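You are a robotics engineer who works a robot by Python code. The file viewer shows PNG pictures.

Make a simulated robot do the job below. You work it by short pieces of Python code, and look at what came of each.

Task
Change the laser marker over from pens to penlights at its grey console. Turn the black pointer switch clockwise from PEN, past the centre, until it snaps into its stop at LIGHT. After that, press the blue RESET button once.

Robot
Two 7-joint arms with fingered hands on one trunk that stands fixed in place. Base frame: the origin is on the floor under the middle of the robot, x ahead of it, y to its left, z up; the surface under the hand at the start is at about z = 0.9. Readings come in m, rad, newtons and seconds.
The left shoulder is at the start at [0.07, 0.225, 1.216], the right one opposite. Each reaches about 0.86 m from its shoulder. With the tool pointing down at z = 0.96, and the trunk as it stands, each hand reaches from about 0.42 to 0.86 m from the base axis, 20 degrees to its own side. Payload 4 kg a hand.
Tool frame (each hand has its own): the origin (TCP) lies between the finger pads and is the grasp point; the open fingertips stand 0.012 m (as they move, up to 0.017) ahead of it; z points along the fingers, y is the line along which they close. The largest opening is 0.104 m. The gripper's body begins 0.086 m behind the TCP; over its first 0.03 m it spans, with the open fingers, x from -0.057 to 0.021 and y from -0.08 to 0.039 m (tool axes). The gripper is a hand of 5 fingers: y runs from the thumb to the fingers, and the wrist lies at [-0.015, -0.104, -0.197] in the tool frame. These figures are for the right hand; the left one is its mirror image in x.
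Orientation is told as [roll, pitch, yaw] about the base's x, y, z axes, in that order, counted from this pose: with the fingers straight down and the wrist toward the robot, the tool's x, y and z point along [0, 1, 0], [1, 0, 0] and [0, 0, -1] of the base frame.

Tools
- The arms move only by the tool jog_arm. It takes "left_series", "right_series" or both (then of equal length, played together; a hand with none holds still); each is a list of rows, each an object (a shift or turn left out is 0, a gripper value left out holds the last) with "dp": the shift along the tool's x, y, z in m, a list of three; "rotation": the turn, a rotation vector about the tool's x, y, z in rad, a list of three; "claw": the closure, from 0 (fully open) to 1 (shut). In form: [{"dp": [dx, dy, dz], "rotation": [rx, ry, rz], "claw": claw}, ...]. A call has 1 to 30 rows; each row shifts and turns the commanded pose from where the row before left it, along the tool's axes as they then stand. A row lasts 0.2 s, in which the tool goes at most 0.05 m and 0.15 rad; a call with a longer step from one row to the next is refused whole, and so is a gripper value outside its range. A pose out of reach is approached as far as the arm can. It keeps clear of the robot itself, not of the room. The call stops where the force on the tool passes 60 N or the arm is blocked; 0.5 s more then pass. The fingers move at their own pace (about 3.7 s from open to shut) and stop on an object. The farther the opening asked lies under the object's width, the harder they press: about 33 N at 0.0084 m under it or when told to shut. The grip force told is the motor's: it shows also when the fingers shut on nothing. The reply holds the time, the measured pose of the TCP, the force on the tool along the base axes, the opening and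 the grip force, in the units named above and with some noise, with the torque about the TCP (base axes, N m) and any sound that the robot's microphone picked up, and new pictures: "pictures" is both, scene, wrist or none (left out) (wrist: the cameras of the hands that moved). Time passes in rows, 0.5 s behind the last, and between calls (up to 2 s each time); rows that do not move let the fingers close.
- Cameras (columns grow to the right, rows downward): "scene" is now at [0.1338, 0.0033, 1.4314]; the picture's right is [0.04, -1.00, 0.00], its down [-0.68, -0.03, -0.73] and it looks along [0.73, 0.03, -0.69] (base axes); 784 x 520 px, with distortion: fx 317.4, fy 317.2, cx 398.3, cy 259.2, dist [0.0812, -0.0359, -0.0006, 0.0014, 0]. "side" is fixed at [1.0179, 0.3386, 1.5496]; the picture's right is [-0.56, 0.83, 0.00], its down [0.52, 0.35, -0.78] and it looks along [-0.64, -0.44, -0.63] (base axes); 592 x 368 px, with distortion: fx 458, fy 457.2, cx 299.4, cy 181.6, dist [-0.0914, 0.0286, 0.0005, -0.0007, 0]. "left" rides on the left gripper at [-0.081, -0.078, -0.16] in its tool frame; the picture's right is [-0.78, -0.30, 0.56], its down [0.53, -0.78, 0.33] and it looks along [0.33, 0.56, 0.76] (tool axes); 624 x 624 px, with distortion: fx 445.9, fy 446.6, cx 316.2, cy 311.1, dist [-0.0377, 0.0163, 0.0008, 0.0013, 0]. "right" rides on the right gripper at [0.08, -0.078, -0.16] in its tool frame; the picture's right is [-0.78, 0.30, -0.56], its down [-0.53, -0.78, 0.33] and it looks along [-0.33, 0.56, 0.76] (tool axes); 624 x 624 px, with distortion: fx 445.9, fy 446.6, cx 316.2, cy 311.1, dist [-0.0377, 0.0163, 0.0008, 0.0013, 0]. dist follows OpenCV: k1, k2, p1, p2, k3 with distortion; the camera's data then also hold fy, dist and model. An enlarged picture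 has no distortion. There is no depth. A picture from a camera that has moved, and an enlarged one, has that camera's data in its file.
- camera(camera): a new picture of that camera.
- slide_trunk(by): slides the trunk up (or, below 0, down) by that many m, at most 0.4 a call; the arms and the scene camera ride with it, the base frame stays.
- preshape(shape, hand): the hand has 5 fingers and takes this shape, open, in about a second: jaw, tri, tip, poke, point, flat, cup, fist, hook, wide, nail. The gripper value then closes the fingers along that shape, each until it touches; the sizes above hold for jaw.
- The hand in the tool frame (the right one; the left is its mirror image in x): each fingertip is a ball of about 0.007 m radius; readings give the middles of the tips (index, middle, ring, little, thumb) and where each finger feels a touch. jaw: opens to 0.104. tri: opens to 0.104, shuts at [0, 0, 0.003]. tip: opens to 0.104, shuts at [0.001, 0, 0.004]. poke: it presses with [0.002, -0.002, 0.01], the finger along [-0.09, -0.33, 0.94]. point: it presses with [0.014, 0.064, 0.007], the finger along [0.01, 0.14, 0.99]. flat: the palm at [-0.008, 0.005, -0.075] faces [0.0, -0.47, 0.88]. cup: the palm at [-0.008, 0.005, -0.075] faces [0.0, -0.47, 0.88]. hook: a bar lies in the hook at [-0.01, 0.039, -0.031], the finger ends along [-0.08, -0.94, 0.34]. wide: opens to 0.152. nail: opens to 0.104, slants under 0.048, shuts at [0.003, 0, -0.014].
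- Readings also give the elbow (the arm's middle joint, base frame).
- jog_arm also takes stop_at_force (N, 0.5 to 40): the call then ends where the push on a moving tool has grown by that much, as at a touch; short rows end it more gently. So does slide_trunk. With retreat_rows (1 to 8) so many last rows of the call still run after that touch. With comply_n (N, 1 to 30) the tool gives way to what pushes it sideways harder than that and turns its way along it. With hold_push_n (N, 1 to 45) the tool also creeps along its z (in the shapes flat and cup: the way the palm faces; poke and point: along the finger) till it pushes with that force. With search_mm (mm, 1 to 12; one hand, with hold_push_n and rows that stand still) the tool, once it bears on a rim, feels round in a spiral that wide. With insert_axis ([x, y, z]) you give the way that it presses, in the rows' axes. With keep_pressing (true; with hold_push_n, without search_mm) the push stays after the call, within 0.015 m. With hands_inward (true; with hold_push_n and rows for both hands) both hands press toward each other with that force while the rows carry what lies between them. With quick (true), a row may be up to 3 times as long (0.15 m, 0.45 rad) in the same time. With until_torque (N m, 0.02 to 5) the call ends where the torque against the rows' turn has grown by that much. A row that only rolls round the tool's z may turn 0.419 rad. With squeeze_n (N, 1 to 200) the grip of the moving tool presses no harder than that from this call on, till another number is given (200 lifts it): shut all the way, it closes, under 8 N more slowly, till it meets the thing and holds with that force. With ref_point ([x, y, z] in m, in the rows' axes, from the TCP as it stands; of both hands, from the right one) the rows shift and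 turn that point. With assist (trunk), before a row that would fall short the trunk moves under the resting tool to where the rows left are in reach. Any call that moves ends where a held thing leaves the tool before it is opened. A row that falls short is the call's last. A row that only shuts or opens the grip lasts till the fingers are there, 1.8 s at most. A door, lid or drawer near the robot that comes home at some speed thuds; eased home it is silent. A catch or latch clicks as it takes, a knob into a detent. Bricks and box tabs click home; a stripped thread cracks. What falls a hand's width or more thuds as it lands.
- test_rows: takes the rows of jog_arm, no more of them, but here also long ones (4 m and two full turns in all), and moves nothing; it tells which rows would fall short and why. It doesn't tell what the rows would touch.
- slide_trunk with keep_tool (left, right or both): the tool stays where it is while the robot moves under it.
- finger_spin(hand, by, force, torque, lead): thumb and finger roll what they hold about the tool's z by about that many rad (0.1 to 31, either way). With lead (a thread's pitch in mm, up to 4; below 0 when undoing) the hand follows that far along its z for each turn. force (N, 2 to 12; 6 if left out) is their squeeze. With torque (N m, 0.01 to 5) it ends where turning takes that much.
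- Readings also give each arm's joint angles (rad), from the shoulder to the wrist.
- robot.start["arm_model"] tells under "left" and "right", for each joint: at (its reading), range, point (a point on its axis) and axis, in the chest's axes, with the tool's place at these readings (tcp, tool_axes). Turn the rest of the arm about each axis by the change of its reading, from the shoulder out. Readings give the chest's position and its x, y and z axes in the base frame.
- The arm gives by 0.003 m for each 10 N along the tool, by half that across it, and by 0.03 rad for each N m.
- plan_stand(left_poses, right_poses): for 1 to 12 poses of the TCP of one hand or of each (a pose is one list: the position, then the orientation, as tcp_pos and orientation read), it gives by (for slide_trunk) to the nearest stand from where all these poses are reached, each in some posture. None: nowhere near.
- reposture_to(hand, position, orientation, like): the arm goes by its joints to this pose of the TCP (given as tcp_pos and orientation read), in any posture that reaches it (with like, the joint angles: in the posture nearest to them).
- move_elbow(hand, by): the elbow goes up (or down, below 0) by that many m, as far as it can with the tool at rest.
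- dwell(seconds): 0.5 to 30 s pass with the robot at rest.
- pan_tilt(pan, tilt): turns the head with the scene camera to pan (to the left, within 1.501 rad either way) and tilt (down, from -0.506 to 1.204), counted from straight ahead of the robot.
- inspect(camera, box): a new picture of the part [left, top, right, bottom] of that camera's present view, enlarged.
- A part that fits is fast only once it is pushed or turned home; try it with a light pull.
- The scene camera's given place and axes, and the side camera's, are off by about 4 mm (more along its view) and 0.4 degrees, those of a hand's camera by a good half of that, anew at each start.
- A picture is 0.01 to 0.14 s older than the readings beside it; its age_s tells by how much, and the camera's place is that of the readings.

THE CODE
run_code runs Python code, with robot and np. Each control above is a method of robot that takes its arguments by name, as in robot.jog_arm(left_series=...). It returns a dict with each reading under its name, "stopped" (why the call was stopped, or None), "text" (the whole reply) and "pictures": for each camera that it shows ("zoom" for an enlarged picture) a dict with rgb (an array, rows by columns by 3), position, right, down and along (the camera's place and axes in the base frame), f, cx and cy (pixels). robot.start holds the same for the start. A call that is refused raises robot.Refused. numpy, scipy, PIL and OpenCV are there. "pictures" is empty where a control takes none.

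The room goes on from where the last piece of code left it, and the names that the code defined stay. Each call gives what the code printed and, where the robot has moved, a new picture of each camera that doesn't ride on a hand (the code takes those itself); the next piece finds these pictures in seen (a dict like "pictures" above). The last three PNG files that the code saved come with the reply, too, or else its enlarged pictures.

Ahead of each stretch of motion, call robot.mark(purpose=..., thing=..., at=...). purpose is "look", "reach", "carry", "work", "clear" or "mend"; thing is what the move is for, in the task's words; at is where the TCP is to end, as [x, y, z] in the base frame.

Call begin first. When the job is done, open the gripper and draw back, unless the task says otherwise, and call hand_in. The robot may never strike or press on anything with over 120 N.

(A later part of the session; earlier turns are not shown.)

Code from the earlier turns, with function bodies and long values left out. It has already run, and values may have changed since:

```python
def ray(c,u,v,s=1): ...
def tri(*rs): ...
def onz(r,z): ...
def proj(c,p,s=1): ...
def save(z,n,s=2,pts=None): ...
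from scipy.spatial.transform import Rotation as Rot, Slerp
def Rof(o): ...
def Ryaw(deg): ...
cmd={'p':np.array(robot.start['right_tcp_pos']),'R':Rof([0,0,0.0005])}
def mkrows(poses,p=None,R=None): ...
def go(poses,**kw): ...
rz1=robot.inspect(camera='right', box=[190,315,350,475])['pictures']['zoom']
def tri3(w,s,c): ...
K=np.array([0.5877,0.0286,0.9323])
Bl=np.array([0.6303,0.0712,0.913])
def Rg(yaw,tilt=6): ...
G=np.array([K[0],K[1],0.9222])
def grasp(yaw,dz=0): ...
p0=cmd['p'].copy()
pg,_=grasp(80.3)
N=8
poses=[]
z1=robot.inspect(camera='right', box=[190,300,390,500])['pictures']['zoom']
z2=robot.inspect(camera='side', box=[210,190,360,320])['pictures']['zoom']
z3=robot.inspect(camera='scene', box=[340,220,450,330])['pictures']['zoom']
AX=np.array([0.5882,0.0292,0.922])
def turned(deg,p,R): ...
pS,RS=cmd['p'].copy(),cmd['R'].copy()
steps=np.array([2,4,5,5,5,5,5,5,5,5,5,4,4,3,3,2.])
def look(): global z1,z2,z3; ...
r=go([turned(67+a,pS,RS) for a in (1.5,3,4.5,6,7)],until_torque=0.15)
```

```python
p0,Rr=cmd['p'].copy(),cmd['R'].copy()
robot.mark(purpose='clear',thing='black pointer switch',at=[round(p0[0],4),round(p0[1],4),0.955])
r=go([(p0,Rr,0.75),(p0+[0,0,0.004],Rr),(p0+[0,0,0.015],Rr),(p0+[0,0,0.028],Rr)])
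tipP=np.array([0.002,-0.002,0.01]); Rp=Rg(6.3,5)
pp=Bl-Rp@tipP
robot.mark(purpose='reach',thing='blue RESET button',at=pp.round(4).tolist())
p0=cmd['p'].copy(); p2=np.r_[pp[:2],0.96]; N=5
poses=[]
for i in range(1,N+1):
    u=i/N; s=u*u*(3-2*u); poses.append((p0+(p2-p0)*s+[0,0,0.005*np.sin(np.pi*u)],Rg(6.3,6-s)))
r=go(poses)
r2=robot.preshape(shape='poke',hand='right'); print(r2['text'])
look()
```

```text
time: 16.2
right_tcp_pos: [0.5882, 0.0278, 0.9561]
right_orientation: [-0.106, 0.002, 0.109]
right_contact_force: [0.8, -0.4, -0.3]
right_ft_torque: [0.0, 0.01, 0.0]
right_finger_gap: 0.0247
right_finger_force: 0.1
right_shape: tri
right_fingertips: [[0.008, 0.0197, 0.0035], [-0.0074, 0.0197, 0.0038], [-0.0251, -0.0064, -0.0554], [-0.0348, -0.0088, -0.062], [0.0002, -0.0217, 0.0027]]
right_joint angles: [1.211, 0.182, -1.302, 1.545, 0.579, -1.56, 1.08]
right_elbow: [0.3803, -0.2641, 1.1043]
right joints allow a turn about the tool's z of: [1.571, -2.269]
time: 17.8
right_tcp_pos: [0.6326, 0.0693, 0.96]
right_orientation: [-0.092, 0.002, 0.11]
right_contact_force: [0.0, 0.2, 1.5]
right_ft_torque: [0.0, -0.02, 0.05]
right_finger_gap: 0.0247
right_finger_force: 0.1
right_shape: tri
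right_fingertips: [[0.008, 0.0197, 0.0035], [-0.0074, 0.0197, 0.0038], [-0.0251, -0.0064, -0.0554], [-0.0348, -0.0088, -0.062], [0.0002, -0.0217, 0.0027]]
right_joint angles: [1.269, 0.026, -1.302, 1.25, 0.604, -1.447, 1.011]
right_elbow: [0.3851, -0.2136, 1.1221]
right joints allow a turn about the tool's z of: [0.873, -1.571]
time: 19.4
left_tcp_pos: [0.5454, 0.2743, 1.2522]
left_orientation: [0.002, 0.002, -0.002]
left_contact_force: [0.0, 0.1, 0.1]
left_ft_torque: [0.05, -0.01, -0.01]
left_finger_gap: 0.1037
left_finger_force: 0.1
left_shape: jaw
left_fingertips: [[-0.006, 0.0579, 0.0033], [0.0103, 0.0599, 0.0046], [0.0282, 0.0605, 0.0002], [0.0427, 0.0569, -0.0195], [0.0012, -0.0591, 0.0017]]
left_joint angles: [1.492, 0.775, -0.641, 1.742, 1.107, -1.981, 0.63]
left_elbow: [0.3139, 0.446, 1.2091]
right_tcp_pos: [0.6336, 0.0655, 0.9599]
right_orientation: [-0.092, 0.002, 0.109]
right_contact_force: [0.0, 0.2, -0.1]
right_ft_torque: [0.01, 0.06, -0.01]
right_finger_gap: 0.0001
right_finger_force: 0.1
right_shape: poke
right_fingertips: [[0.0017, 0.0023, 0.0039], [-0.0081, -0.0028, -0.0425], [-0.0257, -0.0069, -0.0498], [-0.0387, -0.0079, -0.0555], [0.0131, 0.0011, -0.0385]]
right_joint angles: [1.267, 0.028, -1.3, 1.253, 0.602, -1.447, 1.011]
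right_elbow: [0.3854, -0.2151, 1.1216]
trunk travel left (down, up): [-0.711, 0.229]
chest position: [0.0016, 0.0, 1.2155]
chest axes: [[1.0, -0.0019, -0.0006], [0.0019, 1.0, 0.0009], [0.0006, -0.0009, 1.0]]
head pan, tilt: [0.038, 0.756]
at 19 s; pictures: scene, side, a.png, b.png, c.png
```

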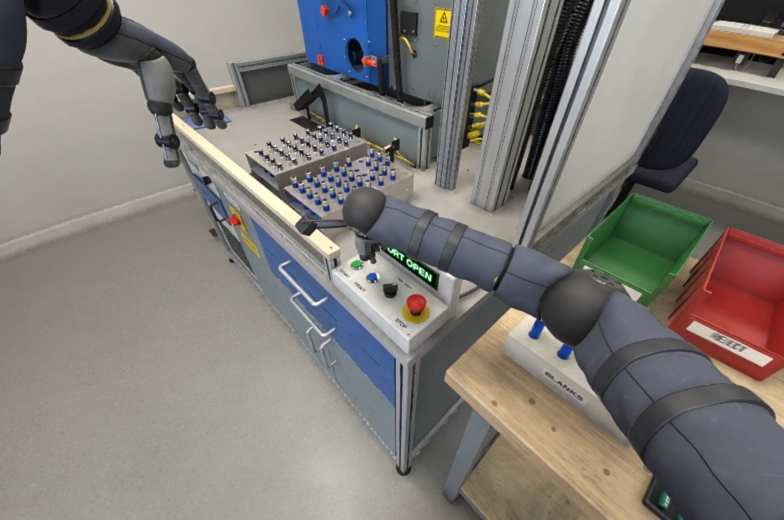

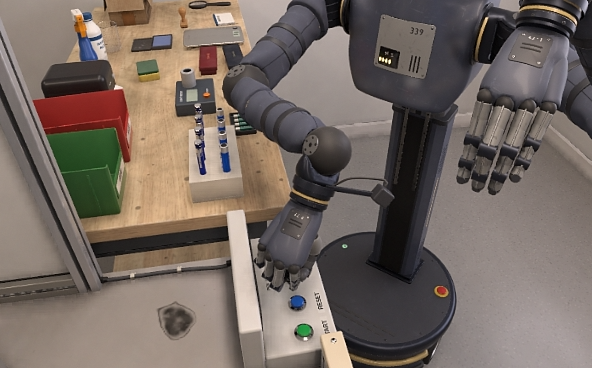

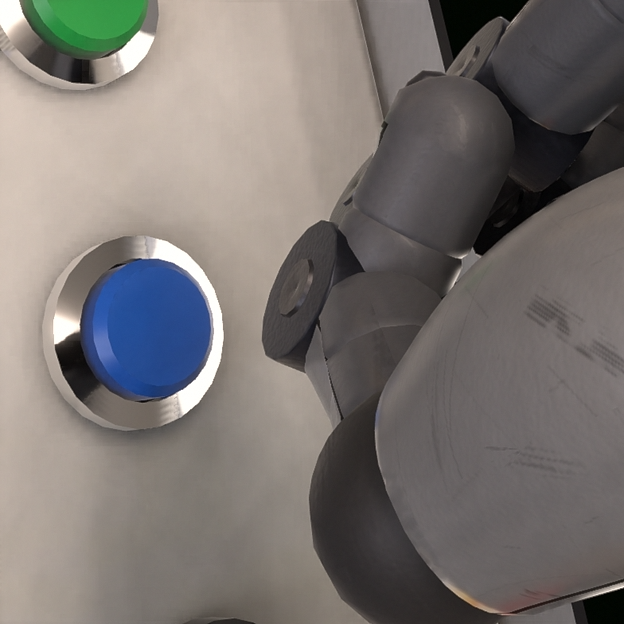

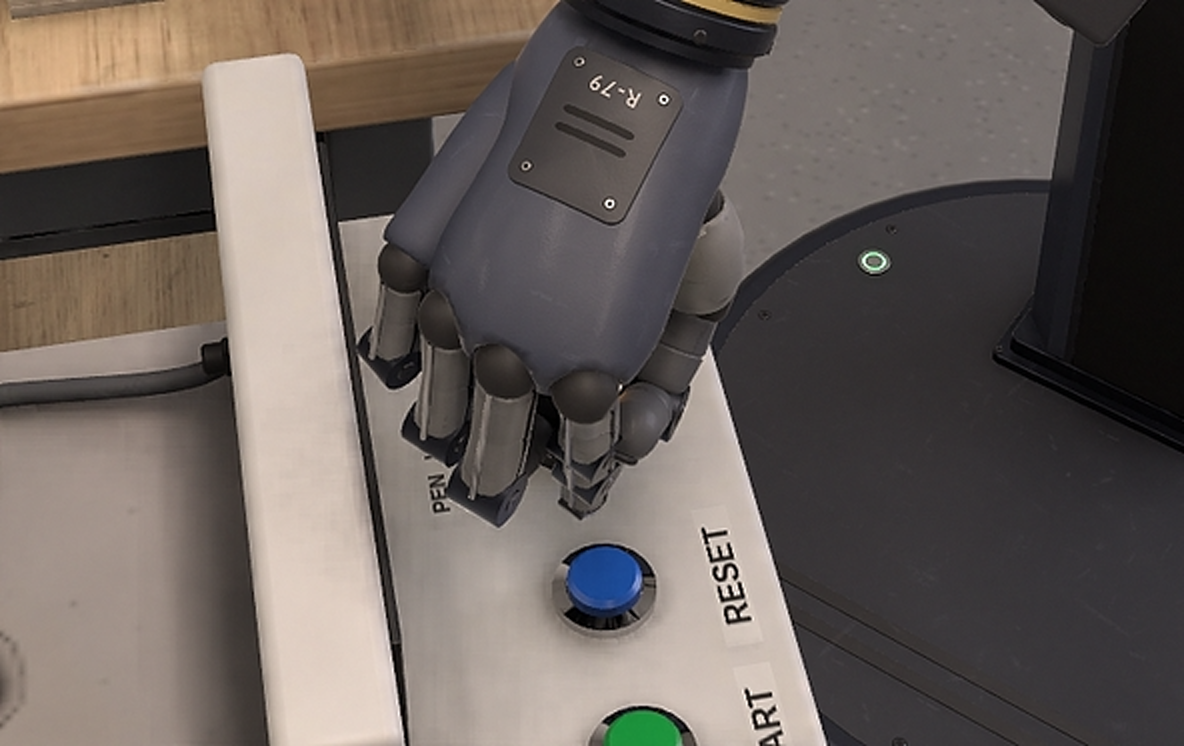

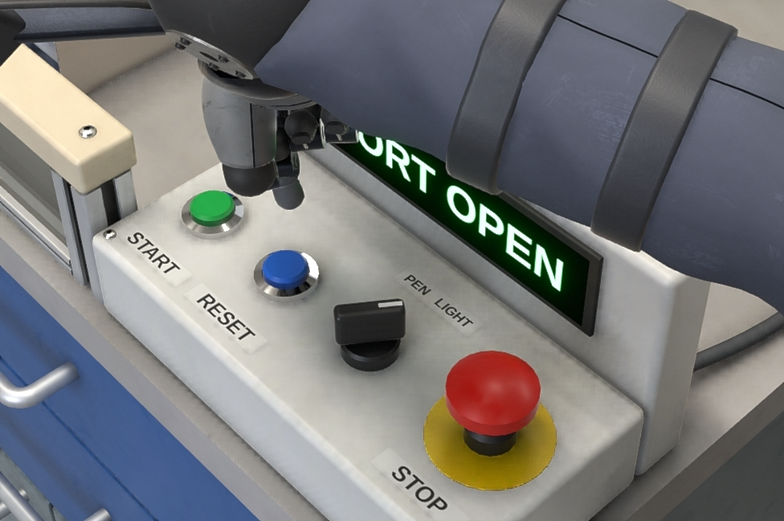

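```python
A=onz(ray(z3,403,303),0.93);B=onz(ray(z3,335,309),0.93);d=A-B;print('pointer',np.degrees(np.arctan2(d[1],d[0])),np.linalg.norm(d))
print('blue from wrist',onz(ray(z1,157,327),0.9132), 'earlier', onz(ray(rz1,942,445,2),0.9132))
Rm2=Rof(r2['right_orientation']); pm2=np.array(r2['right_tcp_pos'])
print('cam expected',pm2+Rm2@np.array([0.08,-0.078,-0.16]),z1['position'])
ball=pm2+Rm2@np.array(r2['right_fingertips'][0]); print('ball',ball,'scene proj',proj(z3,ball),'blue proj',proj(z3,Bl), 'side',proj(z2,ball,2),proj(z2,Bl,2))
c=robot.camera(camera='right'); print(c['text']); print(c['pictures']['right']['position'])
```

```text
pointer -81.14083817313525 0.030559821658880087
blue from wrist [0.6306 0.0735 0.9132] earlier [0.6274 0.0725 0.9132]
cam expected [0.5461 0.1508 1.112 ] [0.5459 0.1527 1.1121]
ball [0.6357 0.0671 0.9559] scene proj [307.3189 186.938 ] blue proj [301.9062 259.9063] side [582.1803 479.6237] [605.3553 565.7463]
taken
[0.5459 0.1527 1.1121]
at 19 s; pictures: none, as the robot has not moved
```

```python
robot.mark(purpose='work',thing='blue RESET button',at=[0.628,0.0695,0.919])
cmd['p']=np.array([0.6333,0.0675,0.96]); p0=cmd['p'].copy(); Rr=cmd['R']
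dxy=np.array([-0.005,0.0018,0])
poses=[(p0+dxy*h+[0,0,-dz],Rr) for h,dz in [(0.2,0.004),(0.45,0.0085),(0.7,0.013),(0.9,0.0178),(1,0.0226),(1,0.0275),(1,0.0315),(1,0.034)]]
poses+=[(p0+dxy+[0,0,-0.034-0.00125*i],Rr) for i in range(1,13)]
r=go(poses,stop_at_force=13)
look()
```

```text
time: 23.8
right_tcp_pos: [0.6279, 0.0714, 0.9218]
right_orientation: [-0.087, -0.008, 0.108]
right_contact_force: [-1.4, 0.2, 3.6]
right_ft_torque: [0.06, -0.01, -0.02]
right_finger_gap: 0.0001
right_finger_force: 0.1
right_shape: poke
right_fingertips: [[0.0024, 0.0014, 0.0031], [-0.009, -0.003, -0.0461], [-0.0243, -0.0072, -0.0554], [-0.0371, -0.0082, -0.0615], [0.0058, -0.0029, -0.0411]]
right_touch: [[0.0052, 0.0057, 0.011], -, -, -, -]
right_joint angles: [1.203, 0.023, -1.326, 1.239, 0.539, -1.395, 1.04]
right_elbow: [0.381, -0.2149, 1.1002]
right joints allow a turn about the tool's z of: [0.873, -1.571]
heard: click
stopped in row 20 (right hand): the force on the tool changed by as much as was asked; the commanded pose now lies on the row's line, as far along as the tool got
at 24 s; pictures: scene, side, a.png, b.png, c.png
```

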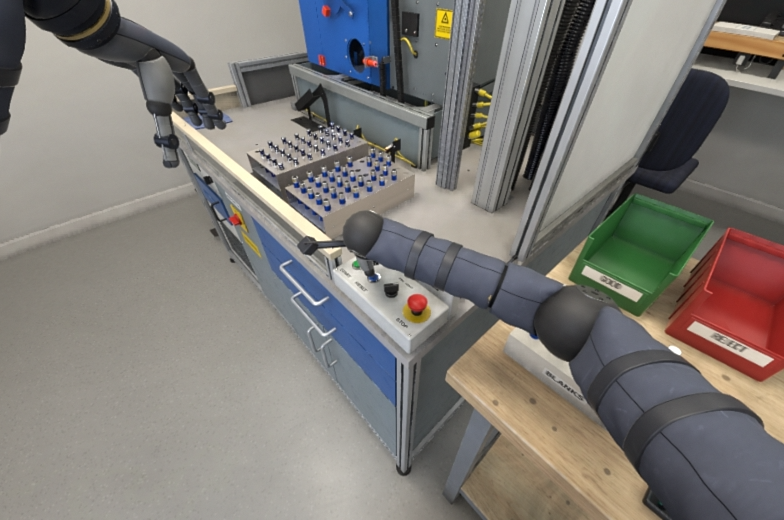

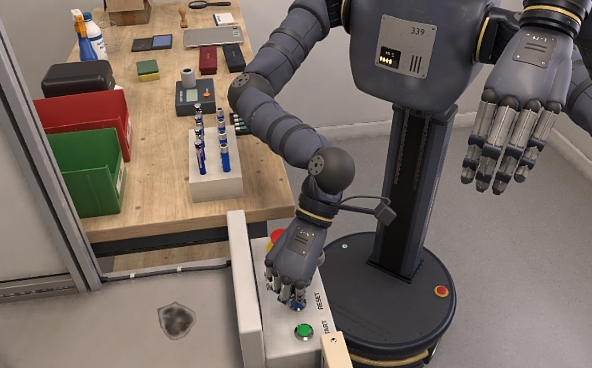

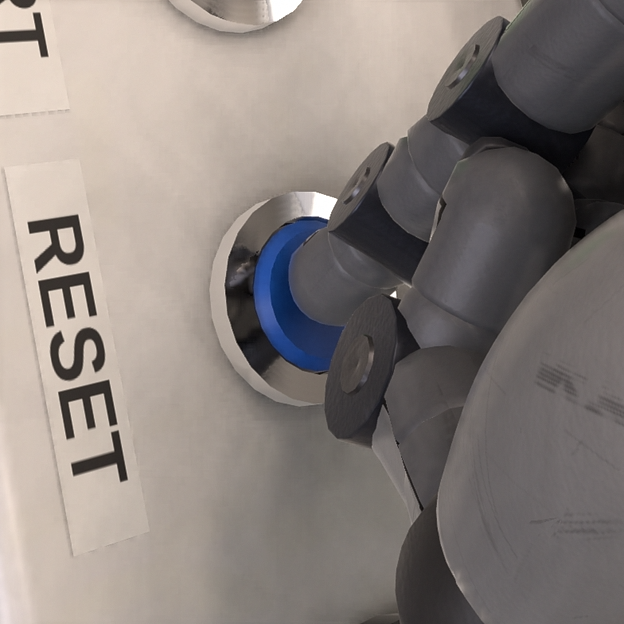

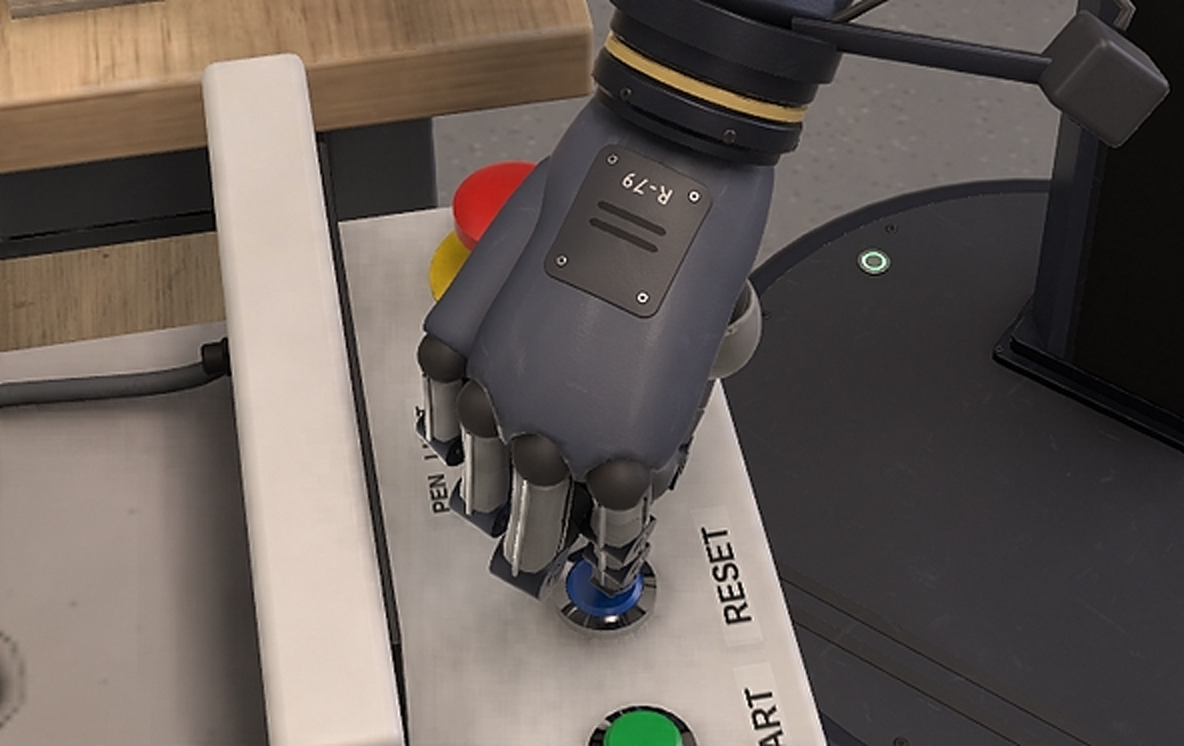

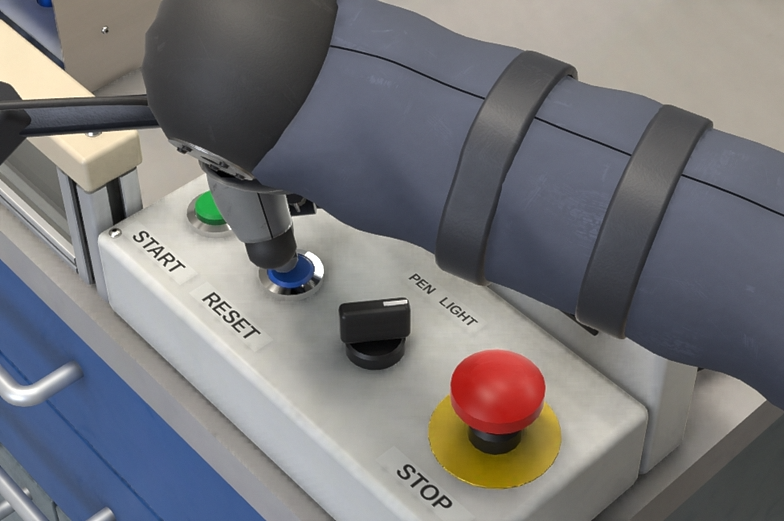

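```python
p0=cmd['p'].copy(); Rr=cmd['R']; p2=np.array([0.53,-0.06,1.11]); p1=p0+[0,0,0.14]
robot.mark(purpose='clear',thing='blue RESET button',at=p2.tolist())
N=11; poses=[]
for i in range(1,N+1):
    u=i/N; s=u*u*(3-2*u)
    poses.append(((1-s)**2*p0+2*s*(1-s)*p1+s*s*p2,Rg(6.2+10*s*s,5*(1-s*s))))
r=go(poses)
r=robot.preshape(shape='jaw',hand='right'); print(r['right_finger_gap'],r['right_shape'],r['stopped'],[l for l in r['text'].split('\n') if 'heard' in l])
f1=robot.inspect(camera='scene', box=[325,210,475,360])['pictures']['zoom']; save(f1,'a.png',1)
f2=robot.inspect(camera='side', box=[240,220,350,350])['pictures']['zoom']; save(f2,'b.png',2)
```

```text
time: 26.5
right_tcp_pos: [0.5287, -0.0599, 1.1103]
right_orientation: [0.001, 0.007, 0.287]
right_contact_force: [-0.3, 0.6, -0.1]
right_ft_torque: [-0.01, -0.04, 0.04]
right_finger_gap: 0.0001
right_finger_force: 0.0
right_shape: poke
right_fingertips: [[0.0022, -0.0011, 0.0033], [-0.009, -0.003, -0.0461], [-0.0243, -0.0072, -0.0554], [-0.0371, -0.0082, -0.0615], [0.0058, -0.0029, -0.0411]]
right_joint angles: [1.33, 0.487, -0.979, 1.943, 0.967, -1.73, 0.901]
right_elbow: [0.3654, -0.3642, 1.1551]
right joints allow a turn about the tool's z of: [2.618, -3.316]
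0.0946 jaw None []
at 28 s; pictures: scene, side, a.png, b.png
```

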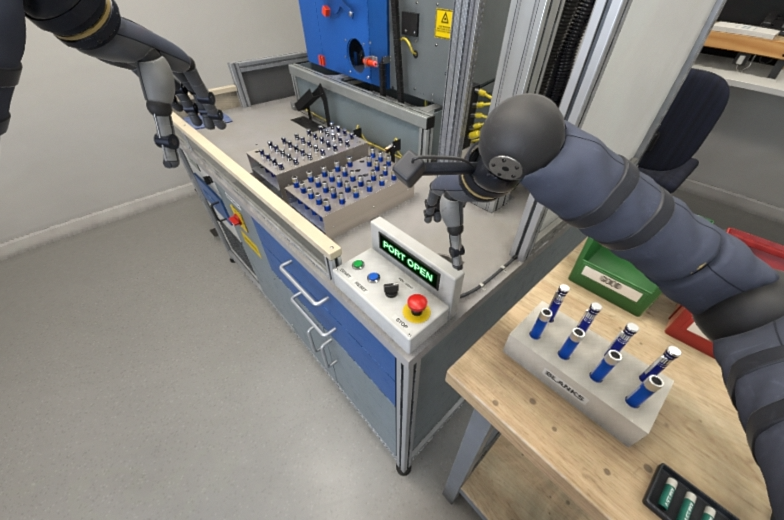

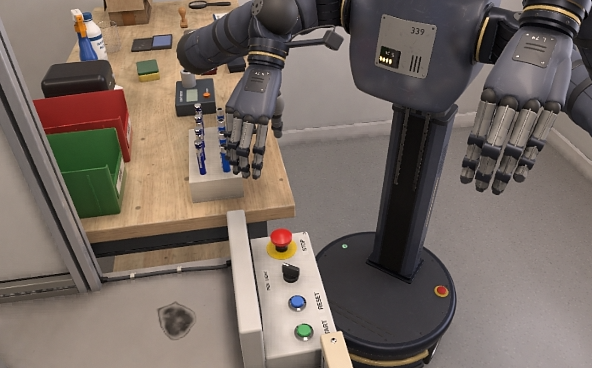

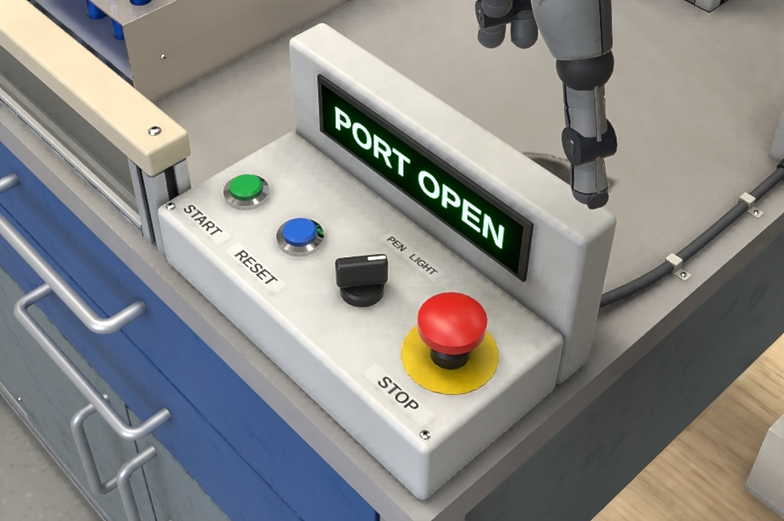

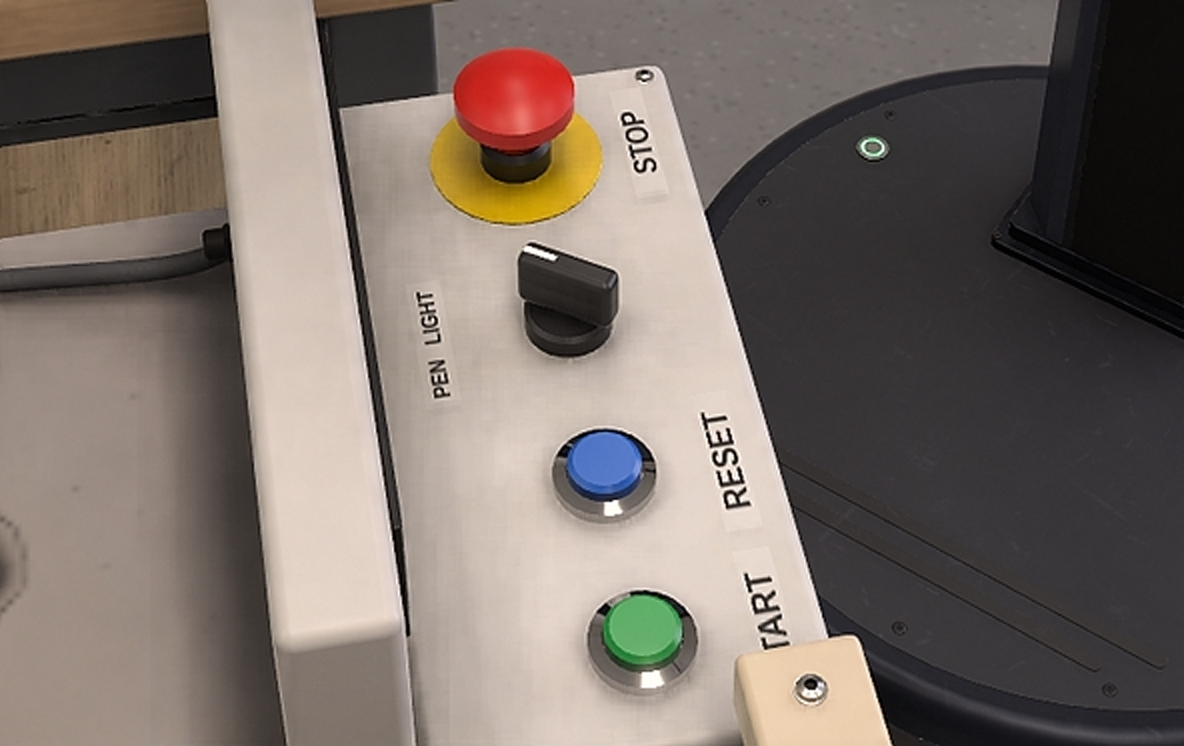

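Request:
hand_in()

```text
Handed in.
```

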